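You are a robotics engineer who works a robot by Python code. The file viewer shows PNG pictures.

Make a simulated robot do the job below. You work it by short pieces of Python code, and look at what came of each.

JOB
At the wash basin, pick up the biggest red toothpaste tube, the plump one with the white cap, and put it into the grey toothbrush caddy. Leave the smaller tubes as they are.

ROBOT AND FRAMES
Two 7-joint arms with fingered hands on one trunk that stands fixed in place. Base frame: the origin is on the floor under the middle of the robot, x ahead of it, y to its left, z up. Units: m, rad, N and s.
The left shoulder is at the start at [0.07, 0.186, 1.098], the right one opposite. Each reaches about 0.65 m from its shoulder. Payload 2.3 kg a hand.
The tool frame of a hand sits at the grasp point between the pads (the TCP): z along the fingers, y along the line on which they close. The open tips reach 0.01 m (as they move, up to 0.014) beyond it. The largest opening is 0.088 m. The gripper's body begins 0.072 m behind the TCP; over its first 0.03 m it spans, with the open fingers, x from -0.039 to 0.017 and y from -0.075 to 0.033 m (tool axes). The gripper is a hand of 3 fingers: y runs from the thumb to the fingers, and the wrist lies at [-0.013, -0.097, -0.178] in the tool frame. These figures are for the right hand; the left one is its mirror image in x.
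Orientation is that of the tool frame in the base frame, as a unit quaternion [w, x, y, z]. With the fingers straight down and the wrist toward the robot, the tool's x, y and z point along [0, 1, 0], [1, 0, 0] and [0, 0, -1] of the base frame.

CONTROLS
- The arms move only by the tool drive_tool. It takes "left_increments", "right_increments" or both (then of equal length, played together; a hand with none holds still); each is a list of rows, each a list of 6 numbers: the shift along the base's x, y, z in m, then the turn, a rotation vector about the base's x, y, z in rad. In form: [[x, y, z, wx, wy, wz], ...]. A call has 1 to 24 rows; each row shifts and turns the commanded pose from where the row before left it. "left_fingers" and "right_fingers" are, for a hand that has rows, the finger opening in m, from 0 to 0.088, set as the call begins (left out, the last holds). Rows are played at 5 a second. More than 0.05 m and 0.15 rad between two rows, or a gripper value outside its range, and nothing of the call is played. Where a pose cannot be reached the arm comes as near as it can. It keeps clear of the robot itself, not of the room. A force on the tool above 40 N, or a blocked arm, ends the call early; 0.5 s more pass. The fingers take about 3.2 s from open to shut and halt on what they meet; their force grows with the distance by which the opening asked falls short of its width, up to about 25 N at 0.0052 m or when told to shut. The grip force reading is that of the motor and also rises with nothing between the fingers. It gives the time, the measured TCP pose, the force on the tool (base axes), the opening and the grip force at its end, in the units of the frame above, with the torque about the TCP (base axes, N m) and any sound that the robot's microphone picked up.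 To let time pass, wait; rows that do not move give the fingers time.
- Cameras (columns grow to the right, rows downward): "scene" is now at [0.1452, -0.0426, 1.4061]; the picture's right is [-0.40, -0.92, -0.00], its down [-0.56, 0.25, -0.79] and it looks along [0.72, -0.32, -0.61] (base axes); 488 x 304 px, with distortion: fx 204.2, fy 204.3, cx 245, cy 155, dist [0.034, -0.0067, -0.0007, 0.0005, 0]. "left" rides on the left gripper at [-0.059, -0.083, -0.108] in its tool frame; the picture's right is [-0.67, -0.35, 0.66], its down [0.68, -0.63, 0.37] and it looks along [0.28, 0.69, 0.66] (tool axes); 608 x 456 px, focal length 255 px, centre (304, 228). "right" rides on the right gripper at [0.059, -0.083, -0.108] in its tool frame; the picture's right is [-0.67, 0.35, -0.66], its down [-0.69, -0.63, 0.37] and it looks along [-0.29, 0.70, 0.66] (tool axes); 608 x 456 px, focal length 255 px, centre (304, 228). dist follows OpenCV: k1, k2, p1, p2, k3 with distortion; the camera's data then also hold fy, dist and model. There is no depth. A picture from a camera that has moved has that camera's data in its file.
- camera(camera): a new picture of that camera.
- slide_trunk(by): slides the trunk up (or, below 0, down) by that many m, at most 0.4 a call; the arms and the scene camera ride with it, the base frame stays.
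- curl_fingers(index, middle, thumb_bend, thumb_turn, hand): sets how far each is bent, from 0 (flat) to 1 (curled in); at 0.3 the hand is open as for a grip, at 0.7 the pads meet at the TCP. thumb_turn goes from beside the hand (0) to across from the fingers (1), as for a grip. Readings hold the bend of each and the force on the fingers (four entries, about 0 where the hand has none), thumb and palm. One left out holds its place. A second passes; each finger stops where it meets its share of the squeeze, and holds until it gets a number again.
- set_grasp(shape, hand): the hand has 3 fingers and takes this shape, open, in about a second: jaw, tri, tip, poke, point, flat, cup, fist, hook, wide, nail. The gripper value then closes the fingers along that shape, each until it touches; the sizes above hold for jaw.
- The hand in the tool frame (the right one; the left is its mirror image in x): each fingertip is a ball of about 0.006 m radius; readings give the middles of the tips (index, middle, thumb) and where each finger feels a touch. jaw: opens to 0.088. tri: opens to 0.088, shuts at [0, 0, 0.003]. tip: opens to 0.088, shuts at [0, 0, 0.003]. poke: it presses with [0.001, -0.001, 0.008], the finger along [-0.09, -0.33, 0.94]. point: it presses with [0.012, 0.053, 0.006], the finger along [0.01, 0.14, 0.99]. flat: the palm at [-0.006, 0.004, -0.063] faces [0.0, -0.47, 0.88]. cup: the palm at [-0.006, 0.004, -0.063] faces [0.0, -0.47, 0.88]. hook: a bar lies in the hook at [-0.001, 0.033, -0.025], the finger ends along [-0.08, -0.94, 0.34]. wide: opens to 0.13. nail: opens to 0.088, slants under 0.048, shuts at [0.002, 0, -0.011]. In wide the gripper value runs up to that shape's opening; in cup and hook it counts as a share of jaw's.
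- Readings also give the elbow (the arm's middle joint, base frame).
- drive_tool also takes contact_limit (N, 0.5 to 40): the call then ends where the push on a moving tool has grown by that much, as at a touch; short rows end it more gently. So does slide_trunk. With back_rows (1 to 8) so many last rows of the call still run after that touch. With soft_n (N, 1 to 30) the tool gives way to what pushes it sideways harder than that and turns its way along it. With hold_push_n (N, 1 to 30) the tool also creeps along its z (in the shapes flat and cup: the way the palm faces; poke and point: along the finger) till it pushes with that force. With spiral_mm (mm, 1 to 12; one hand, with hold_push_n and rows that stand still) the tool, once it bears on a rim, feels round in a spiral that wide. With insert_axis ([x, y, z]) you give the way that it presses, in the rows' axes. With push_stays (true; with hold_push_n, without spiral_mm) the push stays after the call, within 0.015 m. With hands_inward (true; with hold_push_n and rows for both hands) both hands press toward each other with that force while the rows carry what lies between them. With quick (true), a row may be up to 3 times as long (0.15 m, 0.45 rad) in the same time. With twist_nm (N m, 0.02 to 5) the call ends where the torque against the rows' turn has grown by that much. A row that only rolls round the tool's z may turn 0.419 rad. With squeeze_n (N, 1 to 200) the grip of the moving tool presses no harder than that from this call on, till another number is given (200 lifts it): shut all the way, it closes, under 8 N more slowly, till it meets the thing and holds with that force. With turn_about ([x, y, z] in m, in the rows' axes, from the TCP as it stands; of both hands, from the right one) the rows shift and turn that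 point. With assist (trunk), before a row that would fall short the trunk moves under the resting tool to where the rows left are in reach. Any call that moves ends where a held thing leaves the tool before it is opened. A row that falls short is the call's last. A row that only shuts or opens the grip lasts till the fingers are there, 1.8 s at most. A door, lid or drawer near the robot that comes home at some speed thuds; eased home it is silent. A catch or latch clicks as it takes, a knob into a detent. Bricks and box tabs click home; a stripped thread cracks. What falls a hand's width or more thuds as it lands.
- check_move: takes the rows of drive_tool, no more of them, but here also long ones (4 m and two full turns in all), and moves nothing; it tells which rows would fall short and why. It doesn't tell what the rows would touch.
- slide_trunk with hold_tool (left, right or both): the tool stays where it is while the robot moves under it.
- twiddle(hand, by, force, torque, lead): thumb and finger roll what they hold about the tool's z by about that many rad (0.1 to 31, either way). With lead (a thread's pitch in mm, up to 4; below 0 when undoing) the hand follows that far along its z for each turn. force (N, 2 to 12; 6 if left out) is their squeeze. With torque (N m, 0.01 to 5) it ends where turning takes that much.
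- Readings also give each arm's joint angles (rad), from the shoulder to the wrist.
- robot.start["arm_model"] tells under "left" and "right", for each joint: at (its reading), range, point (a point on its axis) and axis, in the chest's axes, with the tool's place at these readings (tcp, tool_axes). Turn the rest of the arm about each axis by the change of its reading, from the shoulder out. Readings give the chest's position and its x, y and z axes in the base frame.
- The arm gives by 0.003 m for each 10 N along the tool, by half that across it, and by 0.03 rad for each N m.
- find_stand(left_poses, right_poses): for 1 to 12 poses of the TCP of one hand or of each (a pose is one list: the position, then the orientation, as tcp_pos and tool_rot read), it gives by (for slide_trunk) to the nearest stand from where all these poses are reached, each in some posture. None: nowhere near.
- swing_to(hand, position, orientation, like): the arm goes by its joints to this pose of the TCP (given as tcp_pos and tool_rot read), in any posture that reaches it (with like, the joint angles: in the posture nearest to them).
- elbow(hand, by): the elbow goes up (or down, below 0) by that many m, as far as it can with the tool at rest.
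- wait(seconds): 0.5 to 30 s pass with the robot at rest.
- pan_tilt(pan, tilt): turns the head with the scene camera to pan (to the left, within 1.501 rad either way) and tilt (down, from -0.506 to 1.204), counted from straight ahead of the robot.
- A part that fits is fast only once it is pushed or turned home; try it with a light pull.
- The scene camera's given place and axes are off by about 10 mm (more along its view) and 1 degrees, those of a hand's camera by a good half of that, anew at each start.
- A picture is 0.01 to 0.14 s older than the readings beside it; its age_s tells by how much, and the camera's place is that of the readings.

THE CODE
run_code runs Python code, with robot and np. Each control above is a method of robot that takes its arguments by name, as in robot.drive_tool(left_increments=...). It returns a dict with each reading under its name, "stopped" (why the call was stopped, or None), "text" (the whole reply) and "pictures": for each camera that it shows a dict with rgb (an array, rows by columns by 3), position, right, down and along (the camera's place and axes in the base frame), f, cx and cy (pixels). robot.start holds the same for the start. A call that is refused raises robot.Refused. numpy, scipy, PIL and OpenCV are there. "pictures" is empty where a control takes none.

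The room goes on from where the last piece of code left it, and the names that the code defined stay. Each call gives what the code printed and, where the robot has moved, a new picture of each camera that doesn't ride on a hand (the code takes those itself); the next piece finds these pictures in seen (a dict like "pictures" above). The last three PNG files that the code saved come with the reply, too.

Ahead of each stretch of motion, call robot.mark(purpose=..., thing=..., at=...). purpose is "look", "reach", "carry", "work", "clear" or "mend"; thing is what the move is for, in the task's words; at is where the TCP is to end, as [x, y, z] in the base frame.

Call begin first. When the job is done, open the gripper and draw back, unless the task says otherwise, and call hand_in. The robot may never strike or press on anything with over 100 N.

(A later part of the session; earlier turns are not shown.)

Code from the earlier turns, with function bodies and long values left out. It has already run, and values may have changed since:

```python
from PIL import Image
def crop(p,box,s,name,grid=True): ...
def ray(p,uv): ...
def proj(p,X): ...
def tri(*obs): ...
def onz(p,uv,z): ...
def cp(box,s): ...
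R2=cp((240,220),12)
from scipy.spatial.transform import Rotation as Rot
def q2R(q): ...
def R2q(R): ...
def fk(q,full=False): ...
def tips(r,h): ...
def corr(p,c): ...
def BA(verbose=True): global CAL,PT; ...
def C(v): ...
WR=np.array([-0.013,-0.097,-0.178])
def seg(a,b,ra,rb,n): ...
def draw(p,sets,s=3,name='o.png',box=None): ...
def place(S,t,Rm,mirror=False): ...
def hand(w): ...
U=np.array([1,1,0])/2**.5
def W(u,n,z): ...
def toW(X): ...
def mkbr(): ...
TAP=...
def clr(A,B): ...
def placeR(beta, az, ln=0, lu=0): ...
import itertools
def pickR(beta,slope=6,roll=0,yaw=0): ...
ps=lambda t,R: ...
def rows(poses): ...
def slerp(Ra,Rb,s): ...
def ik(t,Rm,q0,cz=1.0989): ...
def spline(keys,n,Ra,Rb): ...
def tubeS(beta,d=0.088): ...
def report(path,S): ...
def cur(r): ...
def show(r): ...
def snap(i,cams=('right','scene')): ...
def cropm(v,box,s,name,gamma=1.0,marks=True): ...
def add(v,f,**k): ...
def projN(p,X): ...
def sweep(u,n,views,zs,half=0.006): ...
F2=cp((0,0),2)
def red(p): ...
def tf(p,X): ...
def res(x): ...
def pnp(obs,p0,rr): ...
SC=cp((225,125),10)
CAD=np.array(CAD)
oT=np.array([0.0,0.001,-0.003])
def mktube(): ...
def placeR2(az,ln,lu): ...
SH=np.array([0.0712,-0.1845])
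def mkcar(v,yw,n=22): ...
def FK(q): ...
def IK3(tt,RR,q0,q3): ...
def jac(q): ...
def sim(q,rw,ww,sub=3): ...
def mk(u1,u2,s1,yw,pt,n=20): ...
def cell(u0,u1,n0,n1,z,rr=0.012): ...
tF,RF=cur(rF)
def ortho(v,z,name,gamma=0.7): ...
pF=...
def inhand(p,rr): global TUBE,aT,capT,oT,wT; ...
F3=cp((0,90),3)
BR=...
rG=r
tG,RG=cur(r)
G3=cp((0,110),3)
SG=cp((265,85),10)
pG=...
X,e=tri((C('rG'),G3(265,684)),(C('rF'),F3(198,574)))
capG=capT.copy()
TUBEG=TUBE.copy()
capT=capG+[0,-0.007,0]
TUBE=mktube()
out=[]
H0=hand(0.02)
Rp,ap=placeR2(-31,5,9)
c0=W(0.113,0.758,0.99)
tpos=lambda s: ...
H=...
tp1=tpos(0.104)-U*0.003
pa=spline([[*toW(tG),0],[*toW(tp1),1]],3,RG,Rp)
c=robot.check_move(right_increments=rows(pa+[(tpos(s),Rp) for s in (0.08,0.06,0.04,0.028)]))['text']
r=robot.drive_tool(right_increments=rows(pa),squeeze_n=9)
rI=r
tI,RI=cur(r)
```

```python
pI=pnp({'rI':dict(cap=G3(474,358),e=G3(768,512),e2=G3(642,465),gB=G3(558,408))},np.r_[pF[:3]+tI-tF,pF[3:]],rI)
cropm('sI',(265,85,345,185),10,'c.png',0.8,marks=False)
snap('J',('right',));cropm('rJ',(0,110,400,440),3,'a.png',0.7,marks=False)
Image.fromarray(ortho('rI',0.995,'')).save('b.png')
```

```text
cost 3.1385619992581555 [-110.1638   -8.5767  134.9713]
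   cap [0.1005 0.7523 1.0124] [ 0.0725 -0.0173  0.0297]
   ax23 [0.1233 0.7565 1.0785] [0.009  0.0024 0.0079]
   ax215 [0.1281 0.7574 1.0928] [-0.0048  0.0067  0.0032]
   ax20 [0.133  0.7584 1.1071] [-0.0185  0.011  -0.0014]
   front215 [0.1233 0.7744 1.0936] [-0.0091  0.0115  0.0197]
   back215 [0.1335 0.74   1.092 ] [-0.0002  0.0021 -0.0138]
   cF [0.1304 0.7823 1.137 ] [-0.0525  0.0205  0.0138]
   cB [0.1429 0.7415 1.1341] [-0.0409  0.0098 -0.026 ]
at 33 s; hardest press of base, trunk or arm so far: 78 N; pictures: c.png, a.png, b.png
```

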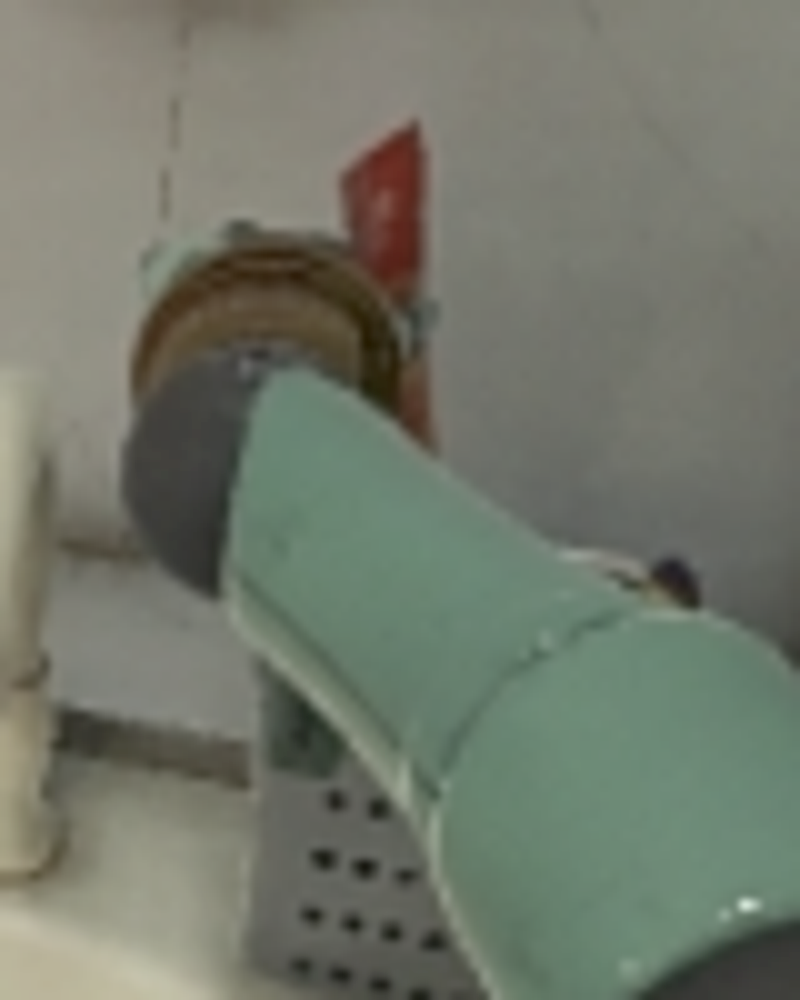

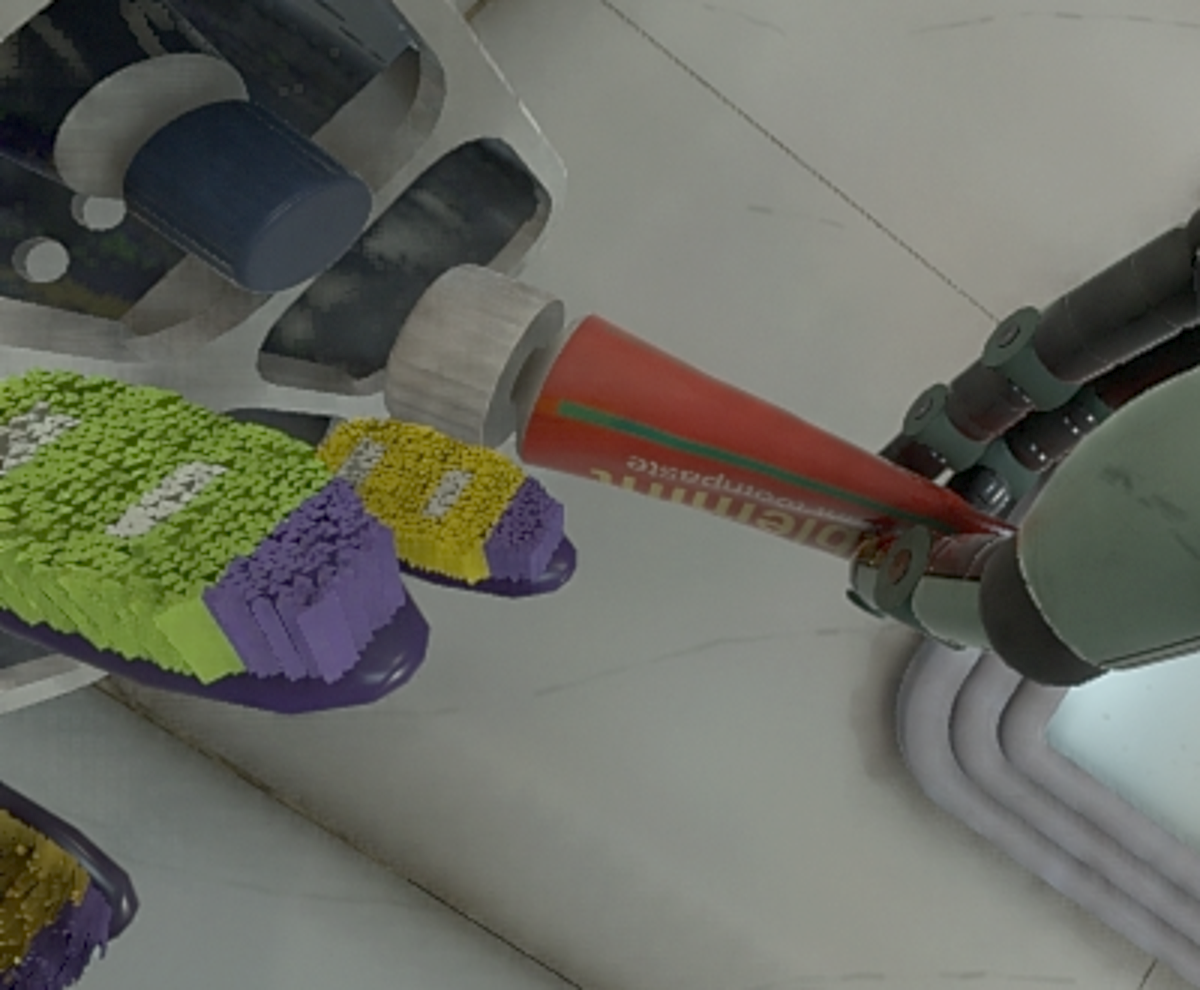

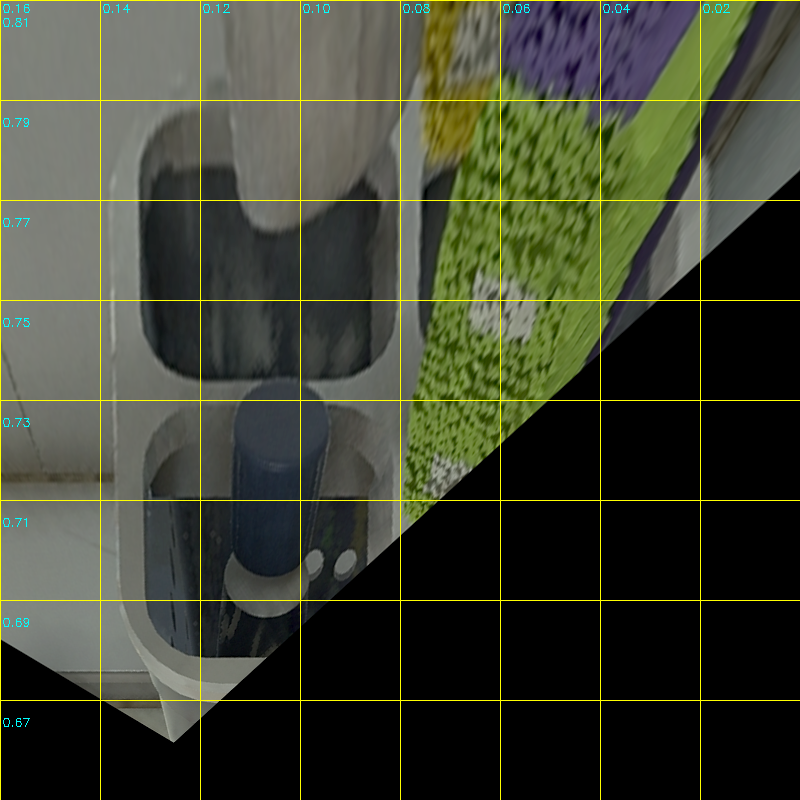

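```python
pI=pnp({'rI':dict(cap=G3(474,358),e=G3(768,512),e2=G3(642,465),gB=G3(558,408)),'sI':dict(cF=SG(420,119),cB=SG(340,179))},pI,rI)
inhand(pI,rI)
capT=np.array([0.075,-0.019,0.025]);oT=np.array([0,0.0,-0.002]);aT=(capT-oT)/np.linalg.norm(capT-oT);TUBE=mktube();SS=np.r_[hand(0.008),TUBE]
Rp,ap=placeR2(-30,3,14)
tq=lambda s,u,n:W(u,n,0.99)-ap*s-Rp@oT
pa=[(tp1,RI),(tq(0.102,0.104,0.757),Rp),(tq(0.092,0.104,0.757),Rp),(tq(0.082,0.105,0.758),Rp),(tq(0.072,0.107,0.758),Rp)]
report(pa,SS);print([toW(p+R@capT) for p,R in pa]);print(np.array(rows(pa)))
c=robot.check_move(right_increments=rows(pa+[(tq(0.03,0.113,0.759),Rp)]))['text'];print(c)
assert 'every row' in c
r=robot.drive_tool(right_increments=rows(pa),contact_limit=2.5);show(r);snap('K',('right','scene'));rK=r
tK,RK=cur(r);print(toW(tK-pa[-1][0]))
cropm('rK',(0,60,440,456),3,'a.png',0.7,marks=False)
```

```text
cost 5.946139833221869 [-110.369   -10.3133  134.4535]
   cap [0.1005 0.7523 1.0124] [ 0.0725 -0.0173  0.0297]
   ax23 [0.1229 0.7559 1.0787] [0.0089 0.0019 0.0075]
   ax215 [0.1277 0.7567 1.093 ] [-0.0049  0.006   0.0028]
   ax20 [0.1325 0.7576 1.1074] [-0.0187  0.0101 -0.0019]
   front215 [0.1226 0.7736 1.094 ] [-0.0094  0.0105  0.0193]
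   back215 [0.1333 0.7394 1.092 ] [-0.0001  0.0017 -0.0142]
   cF [0.1294 0.781  1.1376] [-0.0529  0.019   0.0131]
   cB [0.1425 0.7405 1.1342] [-0.0408  0.0089 -0.0267]
[ 0.0725 -0.0173  0.0297] [-0.0012  0.0049  0.0041] [ 0.9087 -0.2729  0.3158] [ 0.2576 -0.2286 -0.9388]
[0.124 0.752 1.091] wr [0.134 0.556 1.142] 0.432 [0.012, 0.026, 0.012, 0.128]
[0.128 0.753 1.089] wr [0.137 0.554 1.125] 0.432 [0.016, 0.022, 0.014, 0.125]
[0.125 0.754 1.079] wr [0.134 0.554 1.116] 0.431 [0.012, 0.02, 0.009, 0.116]
[0.124 0.756 1.069] wr [0.133 0.556 1.106] 0.431 [0.012, 0.018, 0.008, 0.106]
[0.123 0.756 1.059] wr [0.132 0.556 1.096] 0.432 [0.013, 0.017, 0.009, 0.097]
[array([0.1016, 0.7489, 1.0129]), array([0.1088, 0.756 , 1.0094]), array([0.1064, 0.7565, 0.9997]), array([0.105 , 0.758 , 0.9901]), array([0.1046, 0.7585, 0.9804])]
[[ 0.0032  0.0013 -0.0024 -0.0177 -0.0902 -0.011 ]
 [-0.0013 -0.0021 -0.0097  0.      0.      0.    ]
 [ 0.0001 -0.0021 -0.0097  0.      0.      0.    ]
 [ 0.0001 -0.0007 -0.0097  0.      0.      0.    ]]
every row is in reach
right fingertips at the last pose, as now bent (base frame): [[0.627, -0.45, 1.011], [0.628, -0.451, 1.026], [0.609, -0.455, 1.017]]
stopped None t 35.0 W [0.1252 0.753  1.0587]
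  right_tcp_pos [0.621, -0.4439, 1.0587]
  right_wrist_force [-0.7, 0.6, -0.3]
  right_moment [-0.01, 0.0, 0.02]
  right_gripper_width 0.0044
  right_grasp_force 8.6
  right_finger forces [6.6, 2.4, 0.0, 0.0, 8.7, 0.1]
  right_fingertips [[0.0064, 0.0059, 0.003], [-0.0086, 0.0081, 0.0025], [0.0002, -0.0116, 0.0033]]
  right_joint angles [2.012, 0.185, -0.241, 0.782, 1.166, 0.442, -2.358]
  right_elbow [0.2819, -0.2337, 1.1446]
  chest position [0.0052, -0.0028, 1.0706]
[ 0.0019 -0.003  -0.0007]
at 35 s; hardest press of base, trunk or arm so far: 78 N; pictures: scene, a.png
```

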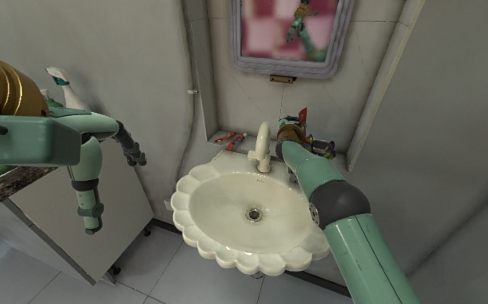

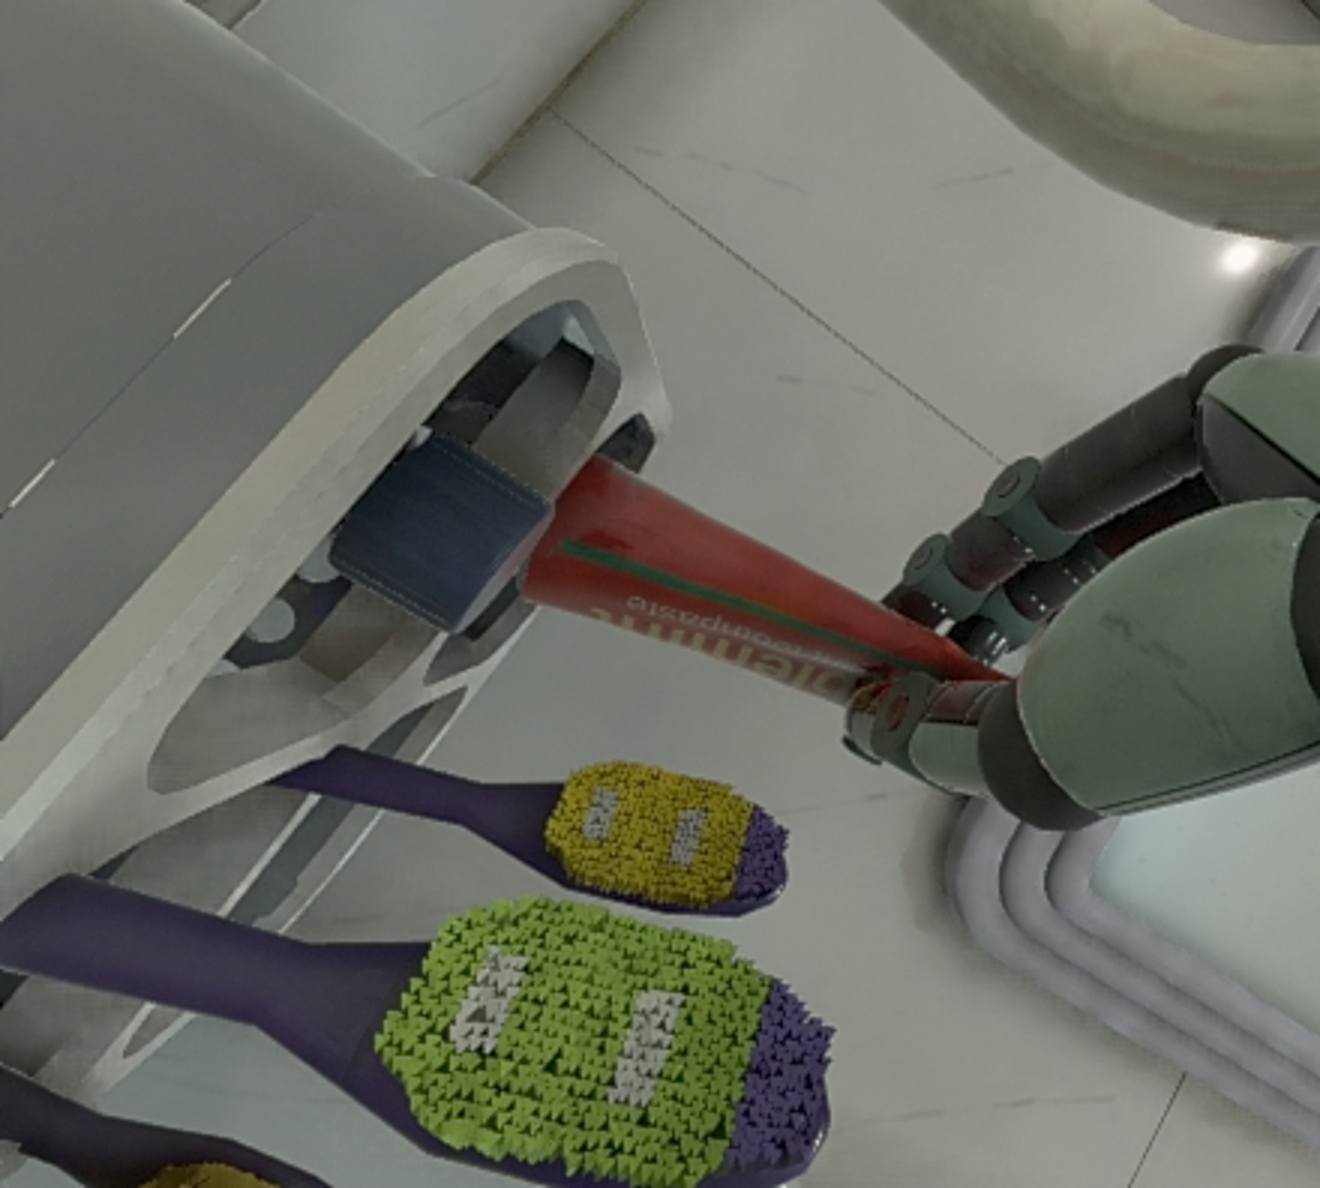

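```python
pb=[pa[-1]]+[(tq(s,u,n),Rp) for s,u,n in ((0.06,0.109,0.759),(0.048,0.111,0.760),(0.037,0.112,0.760),(0.028,0.113,0.760))]
report(pb,SS);report(pb[-1:],hand(0.022))
c=robot.check_move(right_increments=rows(pb))['text'];print(c)
assert 'every row' in c and min(clr(place(hand(0.008),p,R),O)[0] for p,R in pb for O in (BR,CAD,TAP))>0.007
robot.mark(purpose='carry',thing='biggest red toothpaste tube',at=pb[-1][0].tolist())
r=robot.drive_tool(right_increments=rows(pb),contact_limit=2.5);show(r);snap('L',('right','scene','left'));rL=r
tL,RL=cur(r);print(toW(tL-pb[-1][0]))
cropm('rL',(0,0,608,456),2,'a.png',0.7,marks=False);cropm('lL',(340,0,520,120),6,'b.png',0.8);cropm('sL',(265,100,345,195),10,'c.png',0.8)
```

```text
[0.123 0.756 1.059] wr [0.132 0.556 1.096] 0.432 [0.013, 0.017, 0.009, 0.097]
[0.122 0.758 1.048] wr [0.131 0.558 1.085] 0.433 [0.014, 0.019, 0.009, 0.086]
[0.122 0.759 1.036] wr [0.131 0.56  1.073] 0.434 [0.015, 0.022, 0.007, 0.075]
[0.12  0.76  1.026] wr [0.129 0.56  1.062] 0.433 [0.012, 0.025, 0.007, 0.065]
[0.119 0.76  1.017] wr [0.128 0.561 1.054] 0.433 [0.008, 0.026, 0.003, 0.057]
[0.119 0.76  1.017] wr [0.128 0.561 1.054] 0.433 [0.008, 0.026, 0.014, 0.111]
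every row is in reach
right fingertips at the last pose, as now bent (base frame): [[0.627, -0.452, 1.009], [0.629, -0.453, 1.024], [0.61, -0.456, 1.014]]
stopped None t 37.7 W [0.1205 0.7572 1.0156]
  right_tcp_pos [0.6206, -0.4502, 1.0156]
  right_wrist_force [0.7, 0.5, 0.1]
  right_moment [-0.01, 0.0, -0.01]
  right_gripper_width 0.005
  right_grasp_force 8.7
  right_finger forces [7.0, 2.1, 0.1, 0.0, 8.9, 0.1]
  right_fingertips [[0.0055, 0.0073, 0.0038], [-0.0091, 0.0074, 0.0019], [0.0006, -0.0108, 0.0028]]
  right_joint angles [1.892, 0.201, -0.253, 0.749, 1.031, 0.466, -2.169]
  right_elbow [0.2903, -0.2371, 1.1213]
  chest position [0.0052, -0.0028, 1.0706]
[ 0.0018 -0.0031 -0.0012]

h11 639 366; h21 657 434; h31 676 493; h41 694 549; h22 704 403; h42 736 522; h15 831 224; h45 868 434; gb 625 51; 
h11 334 648; h21 322 707; h31 312 762; h41 302 815; h22 365 718; h42 341 825; h15 508 686; h45 461 853; yb 449 364; gb 431 444;
at 38 s; hardest press of base, trunk or arm so far: 78 N; pictures: scene, a.png, b.png, c.png
```

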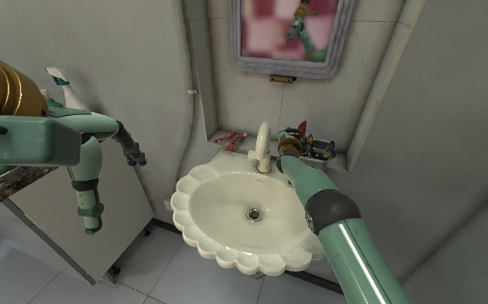

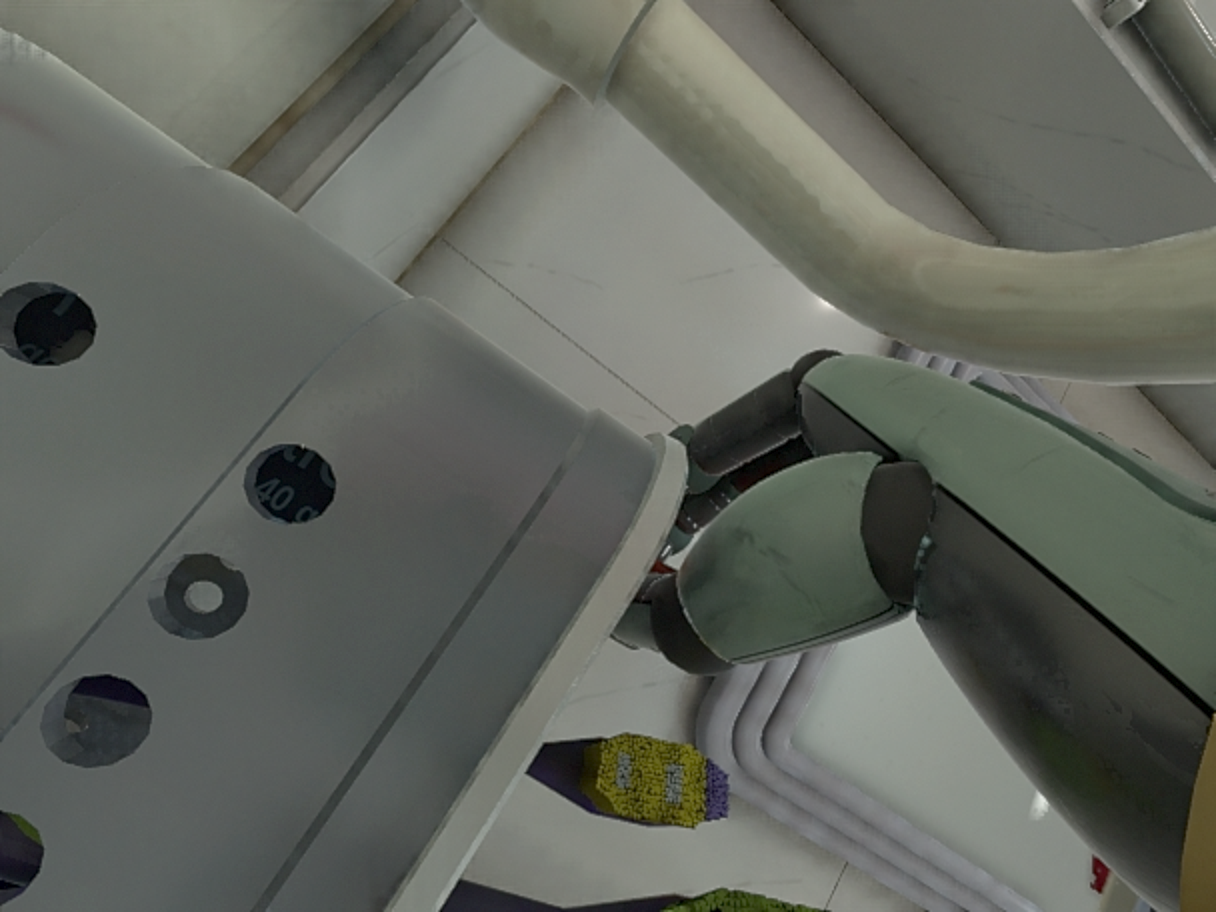

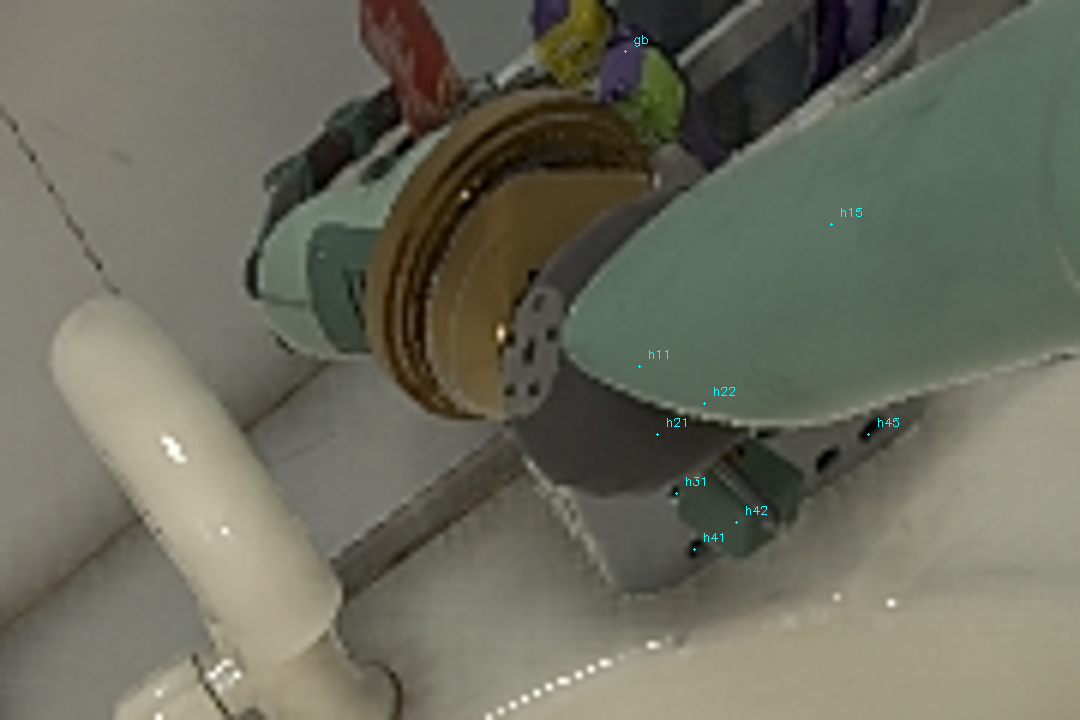

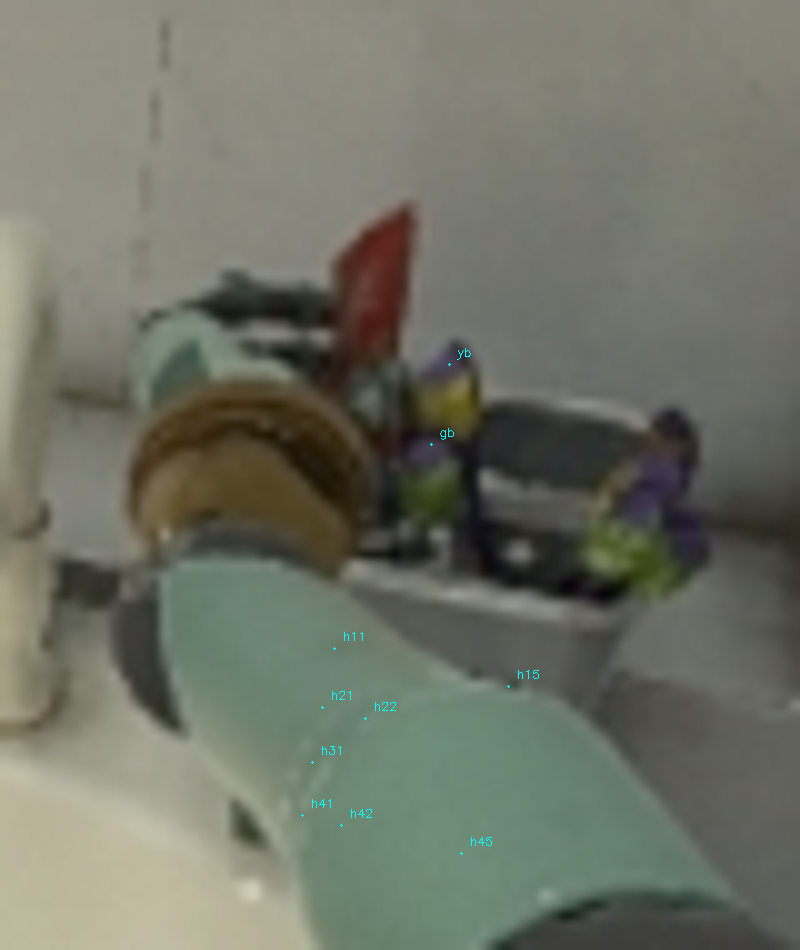

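```python
tend=W(0.12,0.62,1.13)
robot.mark(purpose='clear',thing='biggest red toothpaste tube',at=tend.tolist())
r=robot.drive_tool(right_increments=[[0]*6]*2,right_fingers=0.022);print(r['text'][-900:]);snap('M',('scene','left'));rM=r
cropm('lM',(340,0,520,120),6,'b.png',0.8,marks=False);cropm('sM',(265,100,345,195),10,'c.png',0.8,marks=False)
pc=spline([[*toW(pb[-1][0]),0],[0.13,0.735,1.05,0],[0.13,0.68,1.10,0],[*toW(tend),0]],7,Rp,Rp)
report(pc,hand(0.022));print(robot.check_move(right_increments=rows(pc))['text']);print(sim(r['right_joint angles'],rows(pc),2).round(2))
```

```text
4, 0.2128, 1.2514]
right_tcp_pos: [0.6204, -0.4502, 1.0157]
right_tool_rot: [0.518, 0.491, 0.584, -0.386]
right_wrist_force: [-0.3, -0.2, -0.2]
right_mean force: [-0.13, 0.13, 0.0]
right_moment: [0.02, 0.0, -0.03]
right_gripper_width: 0.0198
right_grasp_force: 0.1
right_shape: jaw
right_bend: [0.59, 0.6, 0.62, 1.0]
right_finger forces: [0.0, 0.0, 0.0, 0.0, 0.0, 0.0]
right_fingertips: [[0.0061, 0.017, 0.0036], [-0.0078, 0.0167, 0.0038], [0.0004, -0.0177, 0.0025]]
right_joint angles: [1.89, 0.201, -0.253, 0.747, 1.033, 0.466, -2.171]
right_elbow: [0.2903, -0.2371, 1.1213]
right joints allow a turn about the tool's z of: [0.524, 0.0]
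trunk travel left (down, up): [-0.629, 0.211]
chest position: [0.005, -0.0027, 1.0706]
chest axes: [[1.0, 0.0, -0.0057], [0.0, 1.0, 0.0015], [0.0057, -0.0015, 1.0]]
head pan, tilt: [-0.412, 0.656]
hardest press of base, trunk or arm so far: 78 N
stops so far: 1


[0.119 0.76  1.017] wr [0.128 0.561 1.054] 0.433 [0.008, 0.026, 0.014, 0.111]
[0.128 0.745 1.038] wr [0.137 0.546 1.074] 0.425 [0.012, 0.017, 0.034, 0.137]
[0.13  0.729 1.057] wr [0.139 0.529 1.094] 0.411 [0.008, 0.01, 0.054, 0.16]
[0.13  0.71  1.076] wr [0.139 0.51  1.113] 0.396 [0.02, 0.012, 0.073, 0.177]
[0.13  0.689 1.093] wr [0.139 0.49  1.13 ] 0.379 [0.037, 0.024, 0.09, 0.187]
[0.129 0.668 1.108] wr [0.138 0.468 1.145] 0.361 [0.048, 0.04, 0.105, 0.194]
[0.126 0.645 1.12 ] wr [0.135 0.445 1.157] 0.34 [0.064, 0.056, 0.119, 0.2]
[0.12 0.62 1.13] wr [0.129 0.42  1.167] 0.318 [0.082, 0.076, 0.135, 0.203]
every row is in reach
right fingertips at the last pose, as now bent (base frame): [[0.54, -0.35, 1.123], [0.54, -0.352, 1.138], [0.506, -0.358, 1.127]]
[[ 1.89  0.2  -0.25  0.75  1.03  0.47 -2.17]
 [ 2.    0.15 -0.25  0.88  1.04  0.5  -2.18]
 [ 2.12  0.11 -0.25  1.03  1.02  0.53 -2.15]
 [ 2.24  0.07 -0.25  1.18  1.01  0.56 -2.13]
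 [ 2.35  0.02 -0.24  1.31  1.02  0.58 -2.13]
 [ 2.45 -0.03 -0.23  1.43  1.03  0.6  -2.13]
 [ 2.55 -0.07 -0.21  1.56  1.04  0.62 -2.11]
 [ 2.66 -0.12 -0.19  1.69  1.06  0.64 -2.1 ]]
at 39 s; hardest press of base, trunk or arm so far: 78 N; pictures: scene, b.png, c.png
```

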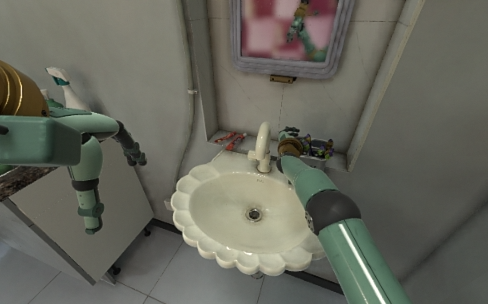

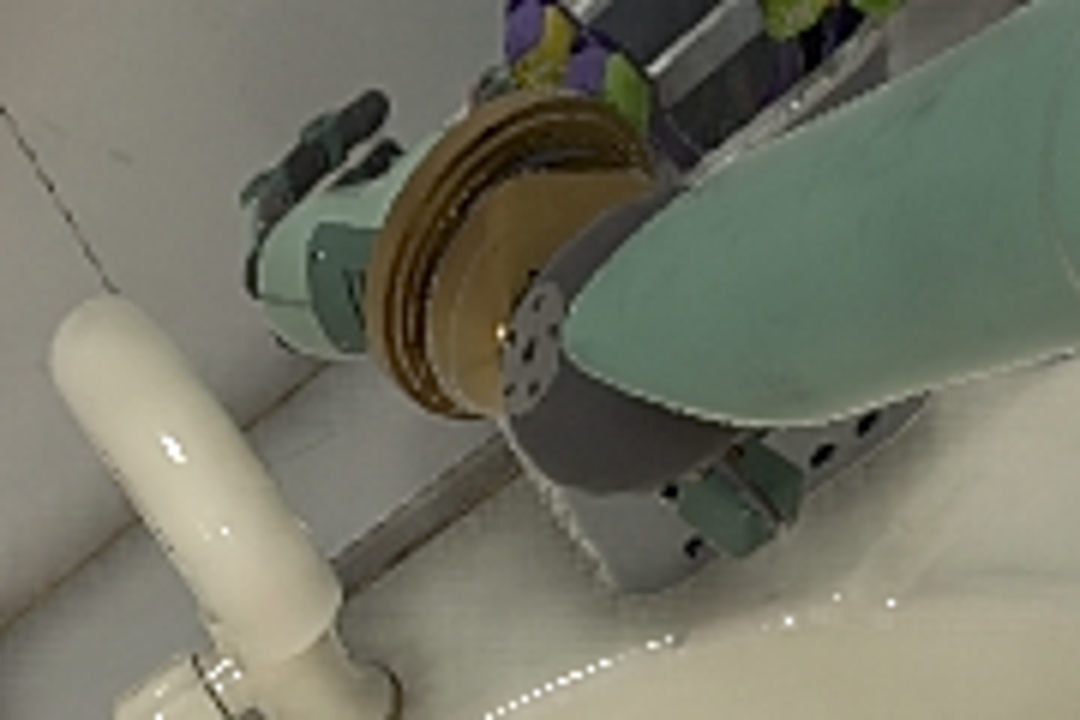

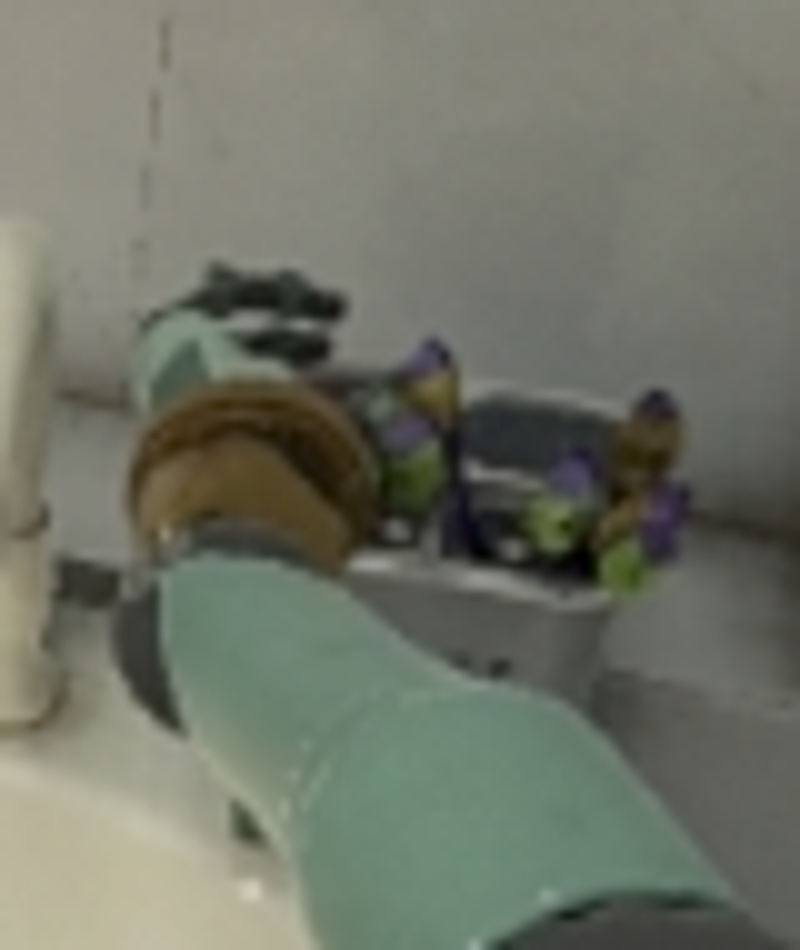

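```python
import time;time.sleep(1.0)
snap('N',('scene','left','right'))
cropm('lN',(340,0,520,120),6,'b.png',0.8);cropm('sN',(265,100,345,195),10,'c.png',0.8);cropm('rN',(0,0,608,456),2,'a.png',0.7,marks=False)
```

```text
h11 638 366; h21 656 433; h31 676 493; h41 694 549; h22 703 402; h42 736 521; h15 831 224; h45 867 433; gb 624 50; 
h11 334 649; h21 322 707; h31 312 762; h41 302 815; h22 365 718; h42 341 825; h15 508 686; h45 461 853; yb 449 364; gb 430 444;
at 39 s; hardest press of base, trunk or arm so far: 78 N; pictures: b.png, c.png, a.png
```

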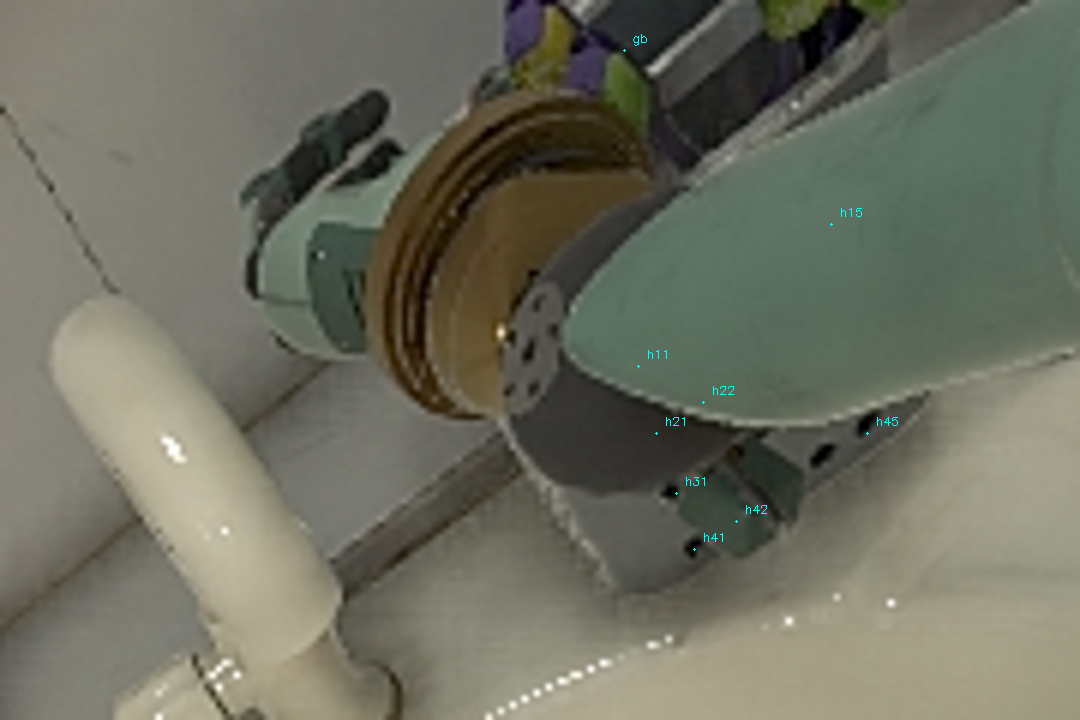

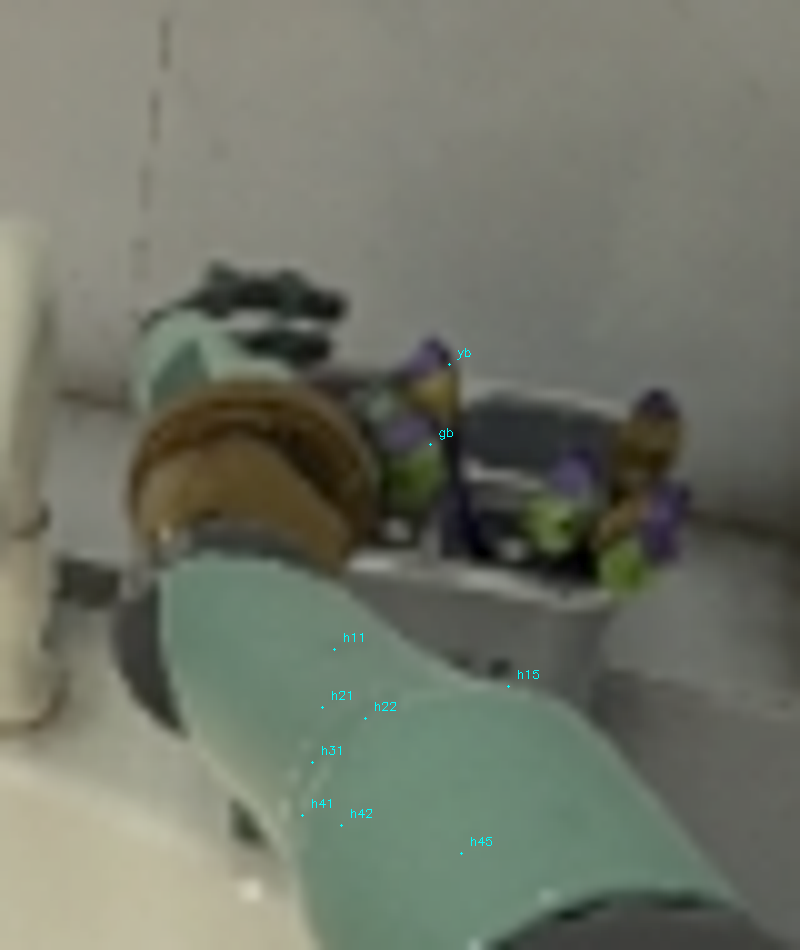

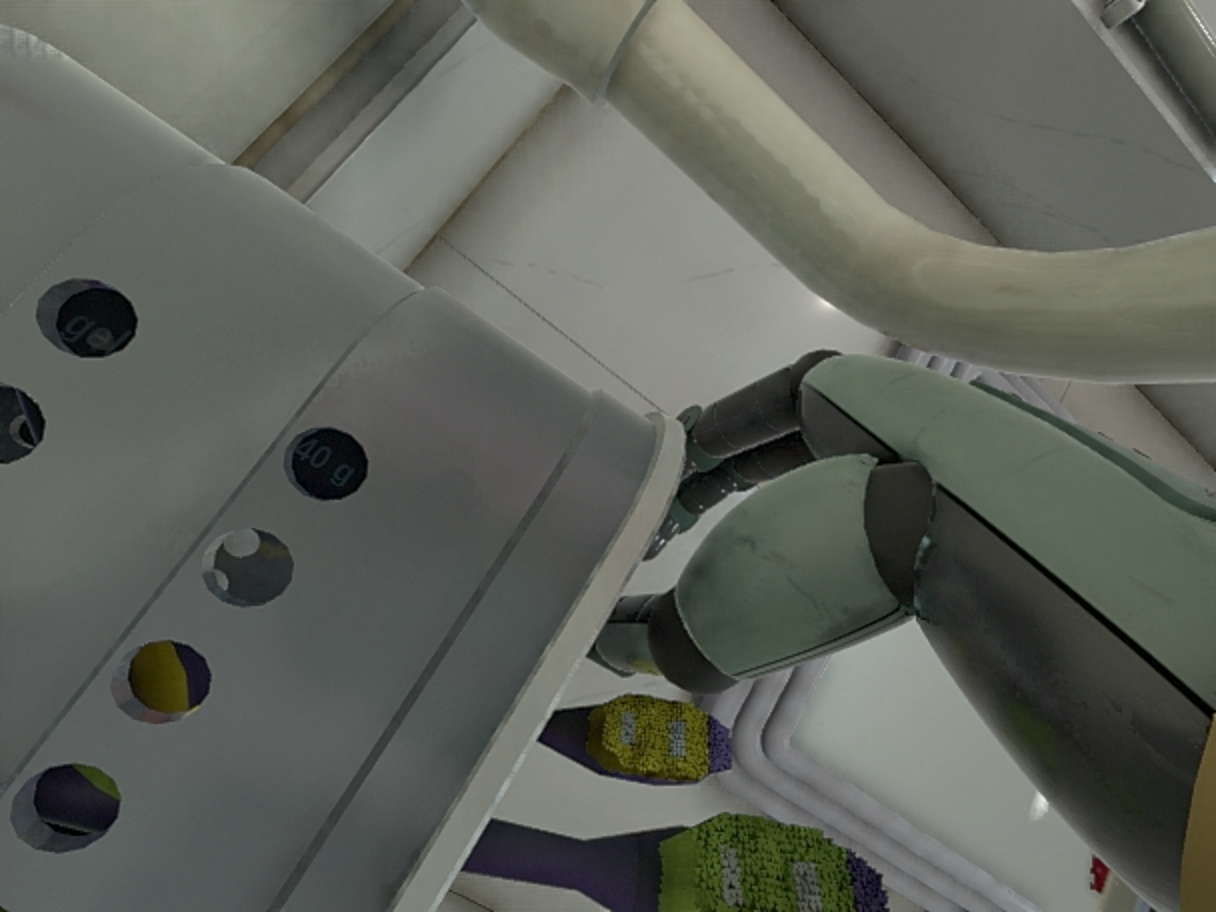

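```python
SN=cp((265,100),10);LN=cp((340,0),6)
for nm,ob in dict(yb_old=[('rL',F2(724,790)),('sL',SN(457,350))],yb_new=[('rN',F2(728,745)),('sN',SN(433,349))],gb_old=[('lL',LN(620,45)),('sL',SN(432,450))],gb_new=[('lN',LN(585,42)),('sN',SN(410,425)),('rN',F2(875,890))]).items():
    X,e=tri(*[(C(v),uv) for v,uv in ob]);print(nm,toW(X),e)
BR2=BR.copy();BR2[:,:3]+=W(0.005,0.005,0)
tend=W(0.115,0.63,1.125)
pc=spline([[*toW(pb[-1][0]),0],[0.127,0.757,1.035,0],[0.130,0.745,1.075,0],[0.128,0.70,1.112,0],[*toW(tend),0]],9,Rp,Rp)
e_=cur(rM)[0]-pb[-1][0]
for p,R in pc:
    H=place(hand(0.022),p+e_,R);print(toW(p),[(round(clr(H,O)[0],4).item(),int(clr(H,O)[1][0])) for O in (BR2,TAP,CAD)],round(clr(place(hand(0.06),p+e_,R),BR2)[0],3))
print(robot.check_move(right_increments=rows(pc))['text']);print(sim(rM['right_joint angles'],rows(pc),2)[:,1].round(2))
```

```text
yb_old [0.0916 0.7166 1.0472] [[-1.2, 1.9], [-0.3, -0.1]]
yb_new [0.0986 0.7188 1.0451] [[-1.5, 2.4], [-0.4, -0.1]]
gb_old [0.0921 0.6641 1.0469] [[0.8, 0.9], [-0.0, -0.6]]
gb_new [0.0981 0.6786 1.045 ] [[-1.1, 2.7], [0.5, -0.6], [-0.4, 7.5]]
[0.1187 0.7603 1.0168] [(0.0081, 3), (0.0249, 29), (0.0125, 8)] -0.002
[0.1272 0.7568 1.0361] [(0.0112, 2), (0.0164, 29), (0.0316, 5)] -0.002
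[0.1293 0.7516 1.0575] [(0.0096, 2), (0.0091, 24), (0.0529, 5)] -0.006
[0.13   0.7441 1.0767] [(0.0188, 1), (0.0113, 24), (0.0721, 5)] 0.01
[0.1296 0.7303 1.0931] [(0.0304, 0), (0.0179, 19), (0.0885, 5)] 0.027
[0.1287 0.7118 1.1066] [(0.0456, 0), (0.0287, 19), (0.1026, 8)] 0.044
[0.1274 0.693  1.1143] [(0.0529, 0), (0.0385, 18), (0.1101, 8)] 0.049
[0.1245 0.6734 1.1197] [(0.0572, 0), (0.0488, 17), (0.1154, 8)] 0.057
[0.1203 0.6524 1.1235] [(0.0655, 0), (0.0595, 11), (0.1205, 8)] 0.069
[0.115 0.63  1.125] [(0.073, 8), (0.0713, 11), (0.1269, 8)] 0.078
every row is in reach
right fingertips at the last pose, as now bent (base frame): [[0.544, -0.361, 1.118], [0.543, -0.362, 1.133], [0.509, -0.368, 1.122]]
[ 0.2   0.18  0.17  0.15  0.12  0.08  0.04  0.   -0.03 -0.07]
at 39 s; hardest press of base, trunk or arm so far: 78 N; pictures: scene
```

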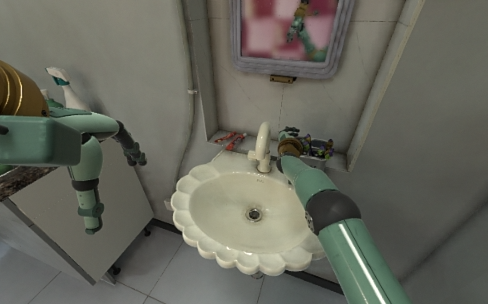

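```python
tend=W(0.04,0.62,1.17)
pc=spline([[*toW(pb[-1][0]),0],[0.126,0.757,1.035,0],[0.129,0.745,1.075,0],[0.115,0.70,1.125,0],[*toW(tend),0]],11,Rp,Rp)
cl=np.array([[clr(place(hand(0.022 if i<5 else 0.088),p+e_,R),O)[0] for O in (BR2,TAP,CAD)] for i,(p,R) in enumerate(pc)]);print(cl.T.round(3))
c=robot.check_move(right_increments=rows(pc))['text'];Q=sim(rM['right_joint angles'],rows(pc),2);print(c,Q[:,1].round(2),Q[-1])
assert 'every row' in c and cl.min()>0.007 and Q[:,1].min()>-0.1
robot.mark(purpose='clear',thing='biggest red toothpaste tube',at=tend.tolist())
rw=rows(pc)
r=robot.drive_tool(right_increments=rw[:4]);show(r)
if r['stopped'] is None:
    r=robot.drive_tool(right_increments=rw[4:],right_fingers=0.088);show(r);print(r['text'][-120:])
snap('O',('scene','left','right'));rO=r
cropm('lO',(395,0,505,105),9,'b.png',0.8);cropm('sO',(205,115,345,230),8,'c.png',0.8,marks=False)
x,y=proj(C('rO'),W(0.08,0.735,0.97)).astype(int);print(x,y);cropm('rO',(max(0,x-90),max(0,y-90),x+90,y+90),6,'a.png',0.7,marks=False)
```

```text
[[0.008 0.01  0.01  0.021 0.034 0.05  0.065 0.074 0.084 0.097 0.102 0.11 ]
 [0.025 0.017 0.01  0.014 0.024 0.04  0.054 0.069 0.085 0.104 0.125 0.146]
 [0.013 0.033 0.055 0.076 0.094 0.11  0.123 0.136 0.147 0.156 0.164 0.171]]
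every row is in reach
right fingertips at the last pose, as now bent (base frame): [[0.484, -0.406, 1.163], [0.483, -0.408, 1.178], [0.449, -0.414, 1.167]] [0.2  0.18 0.17 0.15 0.12 0.09 0.07 0.05 0.04 0.03 0.03 0.04] [ 2.9353  0.0411 -0.2868  1.8673  0.8283  0.5563 -2.1089]
stopped None t 41.1 W [0.1279 0.7273 1.0955]
  right_tcp_pos [0.6047, -0.4238, 1.0955]
  right_wrist_force [0.0, -0.1, -0.1]
  right_moment [-0.03, 0.0, 0.01]
  right_gripper_width 0.0198
  right_grasp_force 0.1
  right_finger forces [0.0, 0.0, 0.0, 0.0, 0.0, 0.1]
  right_fingertips [[0.0061, 0.017, 0.0036], [-0.0078, 0.0167, 0.0038], [0.0004, -0.0177, 0.0025]]
  right_joint angles [2.21, 0.12, -0.246, 1.004, 1.157, 0.473, -2.351]
  right_elbow [0.2665, -0.2221, 1.1858]
  chest position [0.0046, -0.0023, 1.0706]
stopped None t 43.7 W [0.0405 0.6182 1.1682]
  right_tcp_pos [0.4658, -0.4085, 1.1682]
  right_wrist_force [-0.3, -0.1, 0.5]
  right_moment [0.0, 0.05, 0.01]
  right_gripper_width 0.0813
  right_grasp_force 0.0
  right_finger forces [0.0, 0.0, 0.0, 0.0, 0.1, 0.0]
  right_fingertips [[0.005, 0.0459, 0.0037], [-0.0084, 0.0499, 0.0033], [-0.0001, -0.0496, 0.0006]]
  right_joint angles [2.93, 0.04, -0.29, 1.873, 0.815, 0.56, -2.091]
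  right_elbow [0.1414, -0.2019, 1.2904]
  chest position [0.0047, -0.0006, 1.0717]
[0.0041, -0.0011, 1.0]]
head pan, tilt: [-0.412, 0.656]
hardest press of base, trunk or arm so far: 78 N
stops so far: 1
h11 462 549; h21 489 651; h31 518 740; h41 545 824; h22 559 604; h42 608 783; h15 750 336; h45 805 650; gb 440 76; 

112 98
at 44 s; hardest press of base, trunk or arm so far: 78 N; pictures: scene, b.png, c.png, a.png
```

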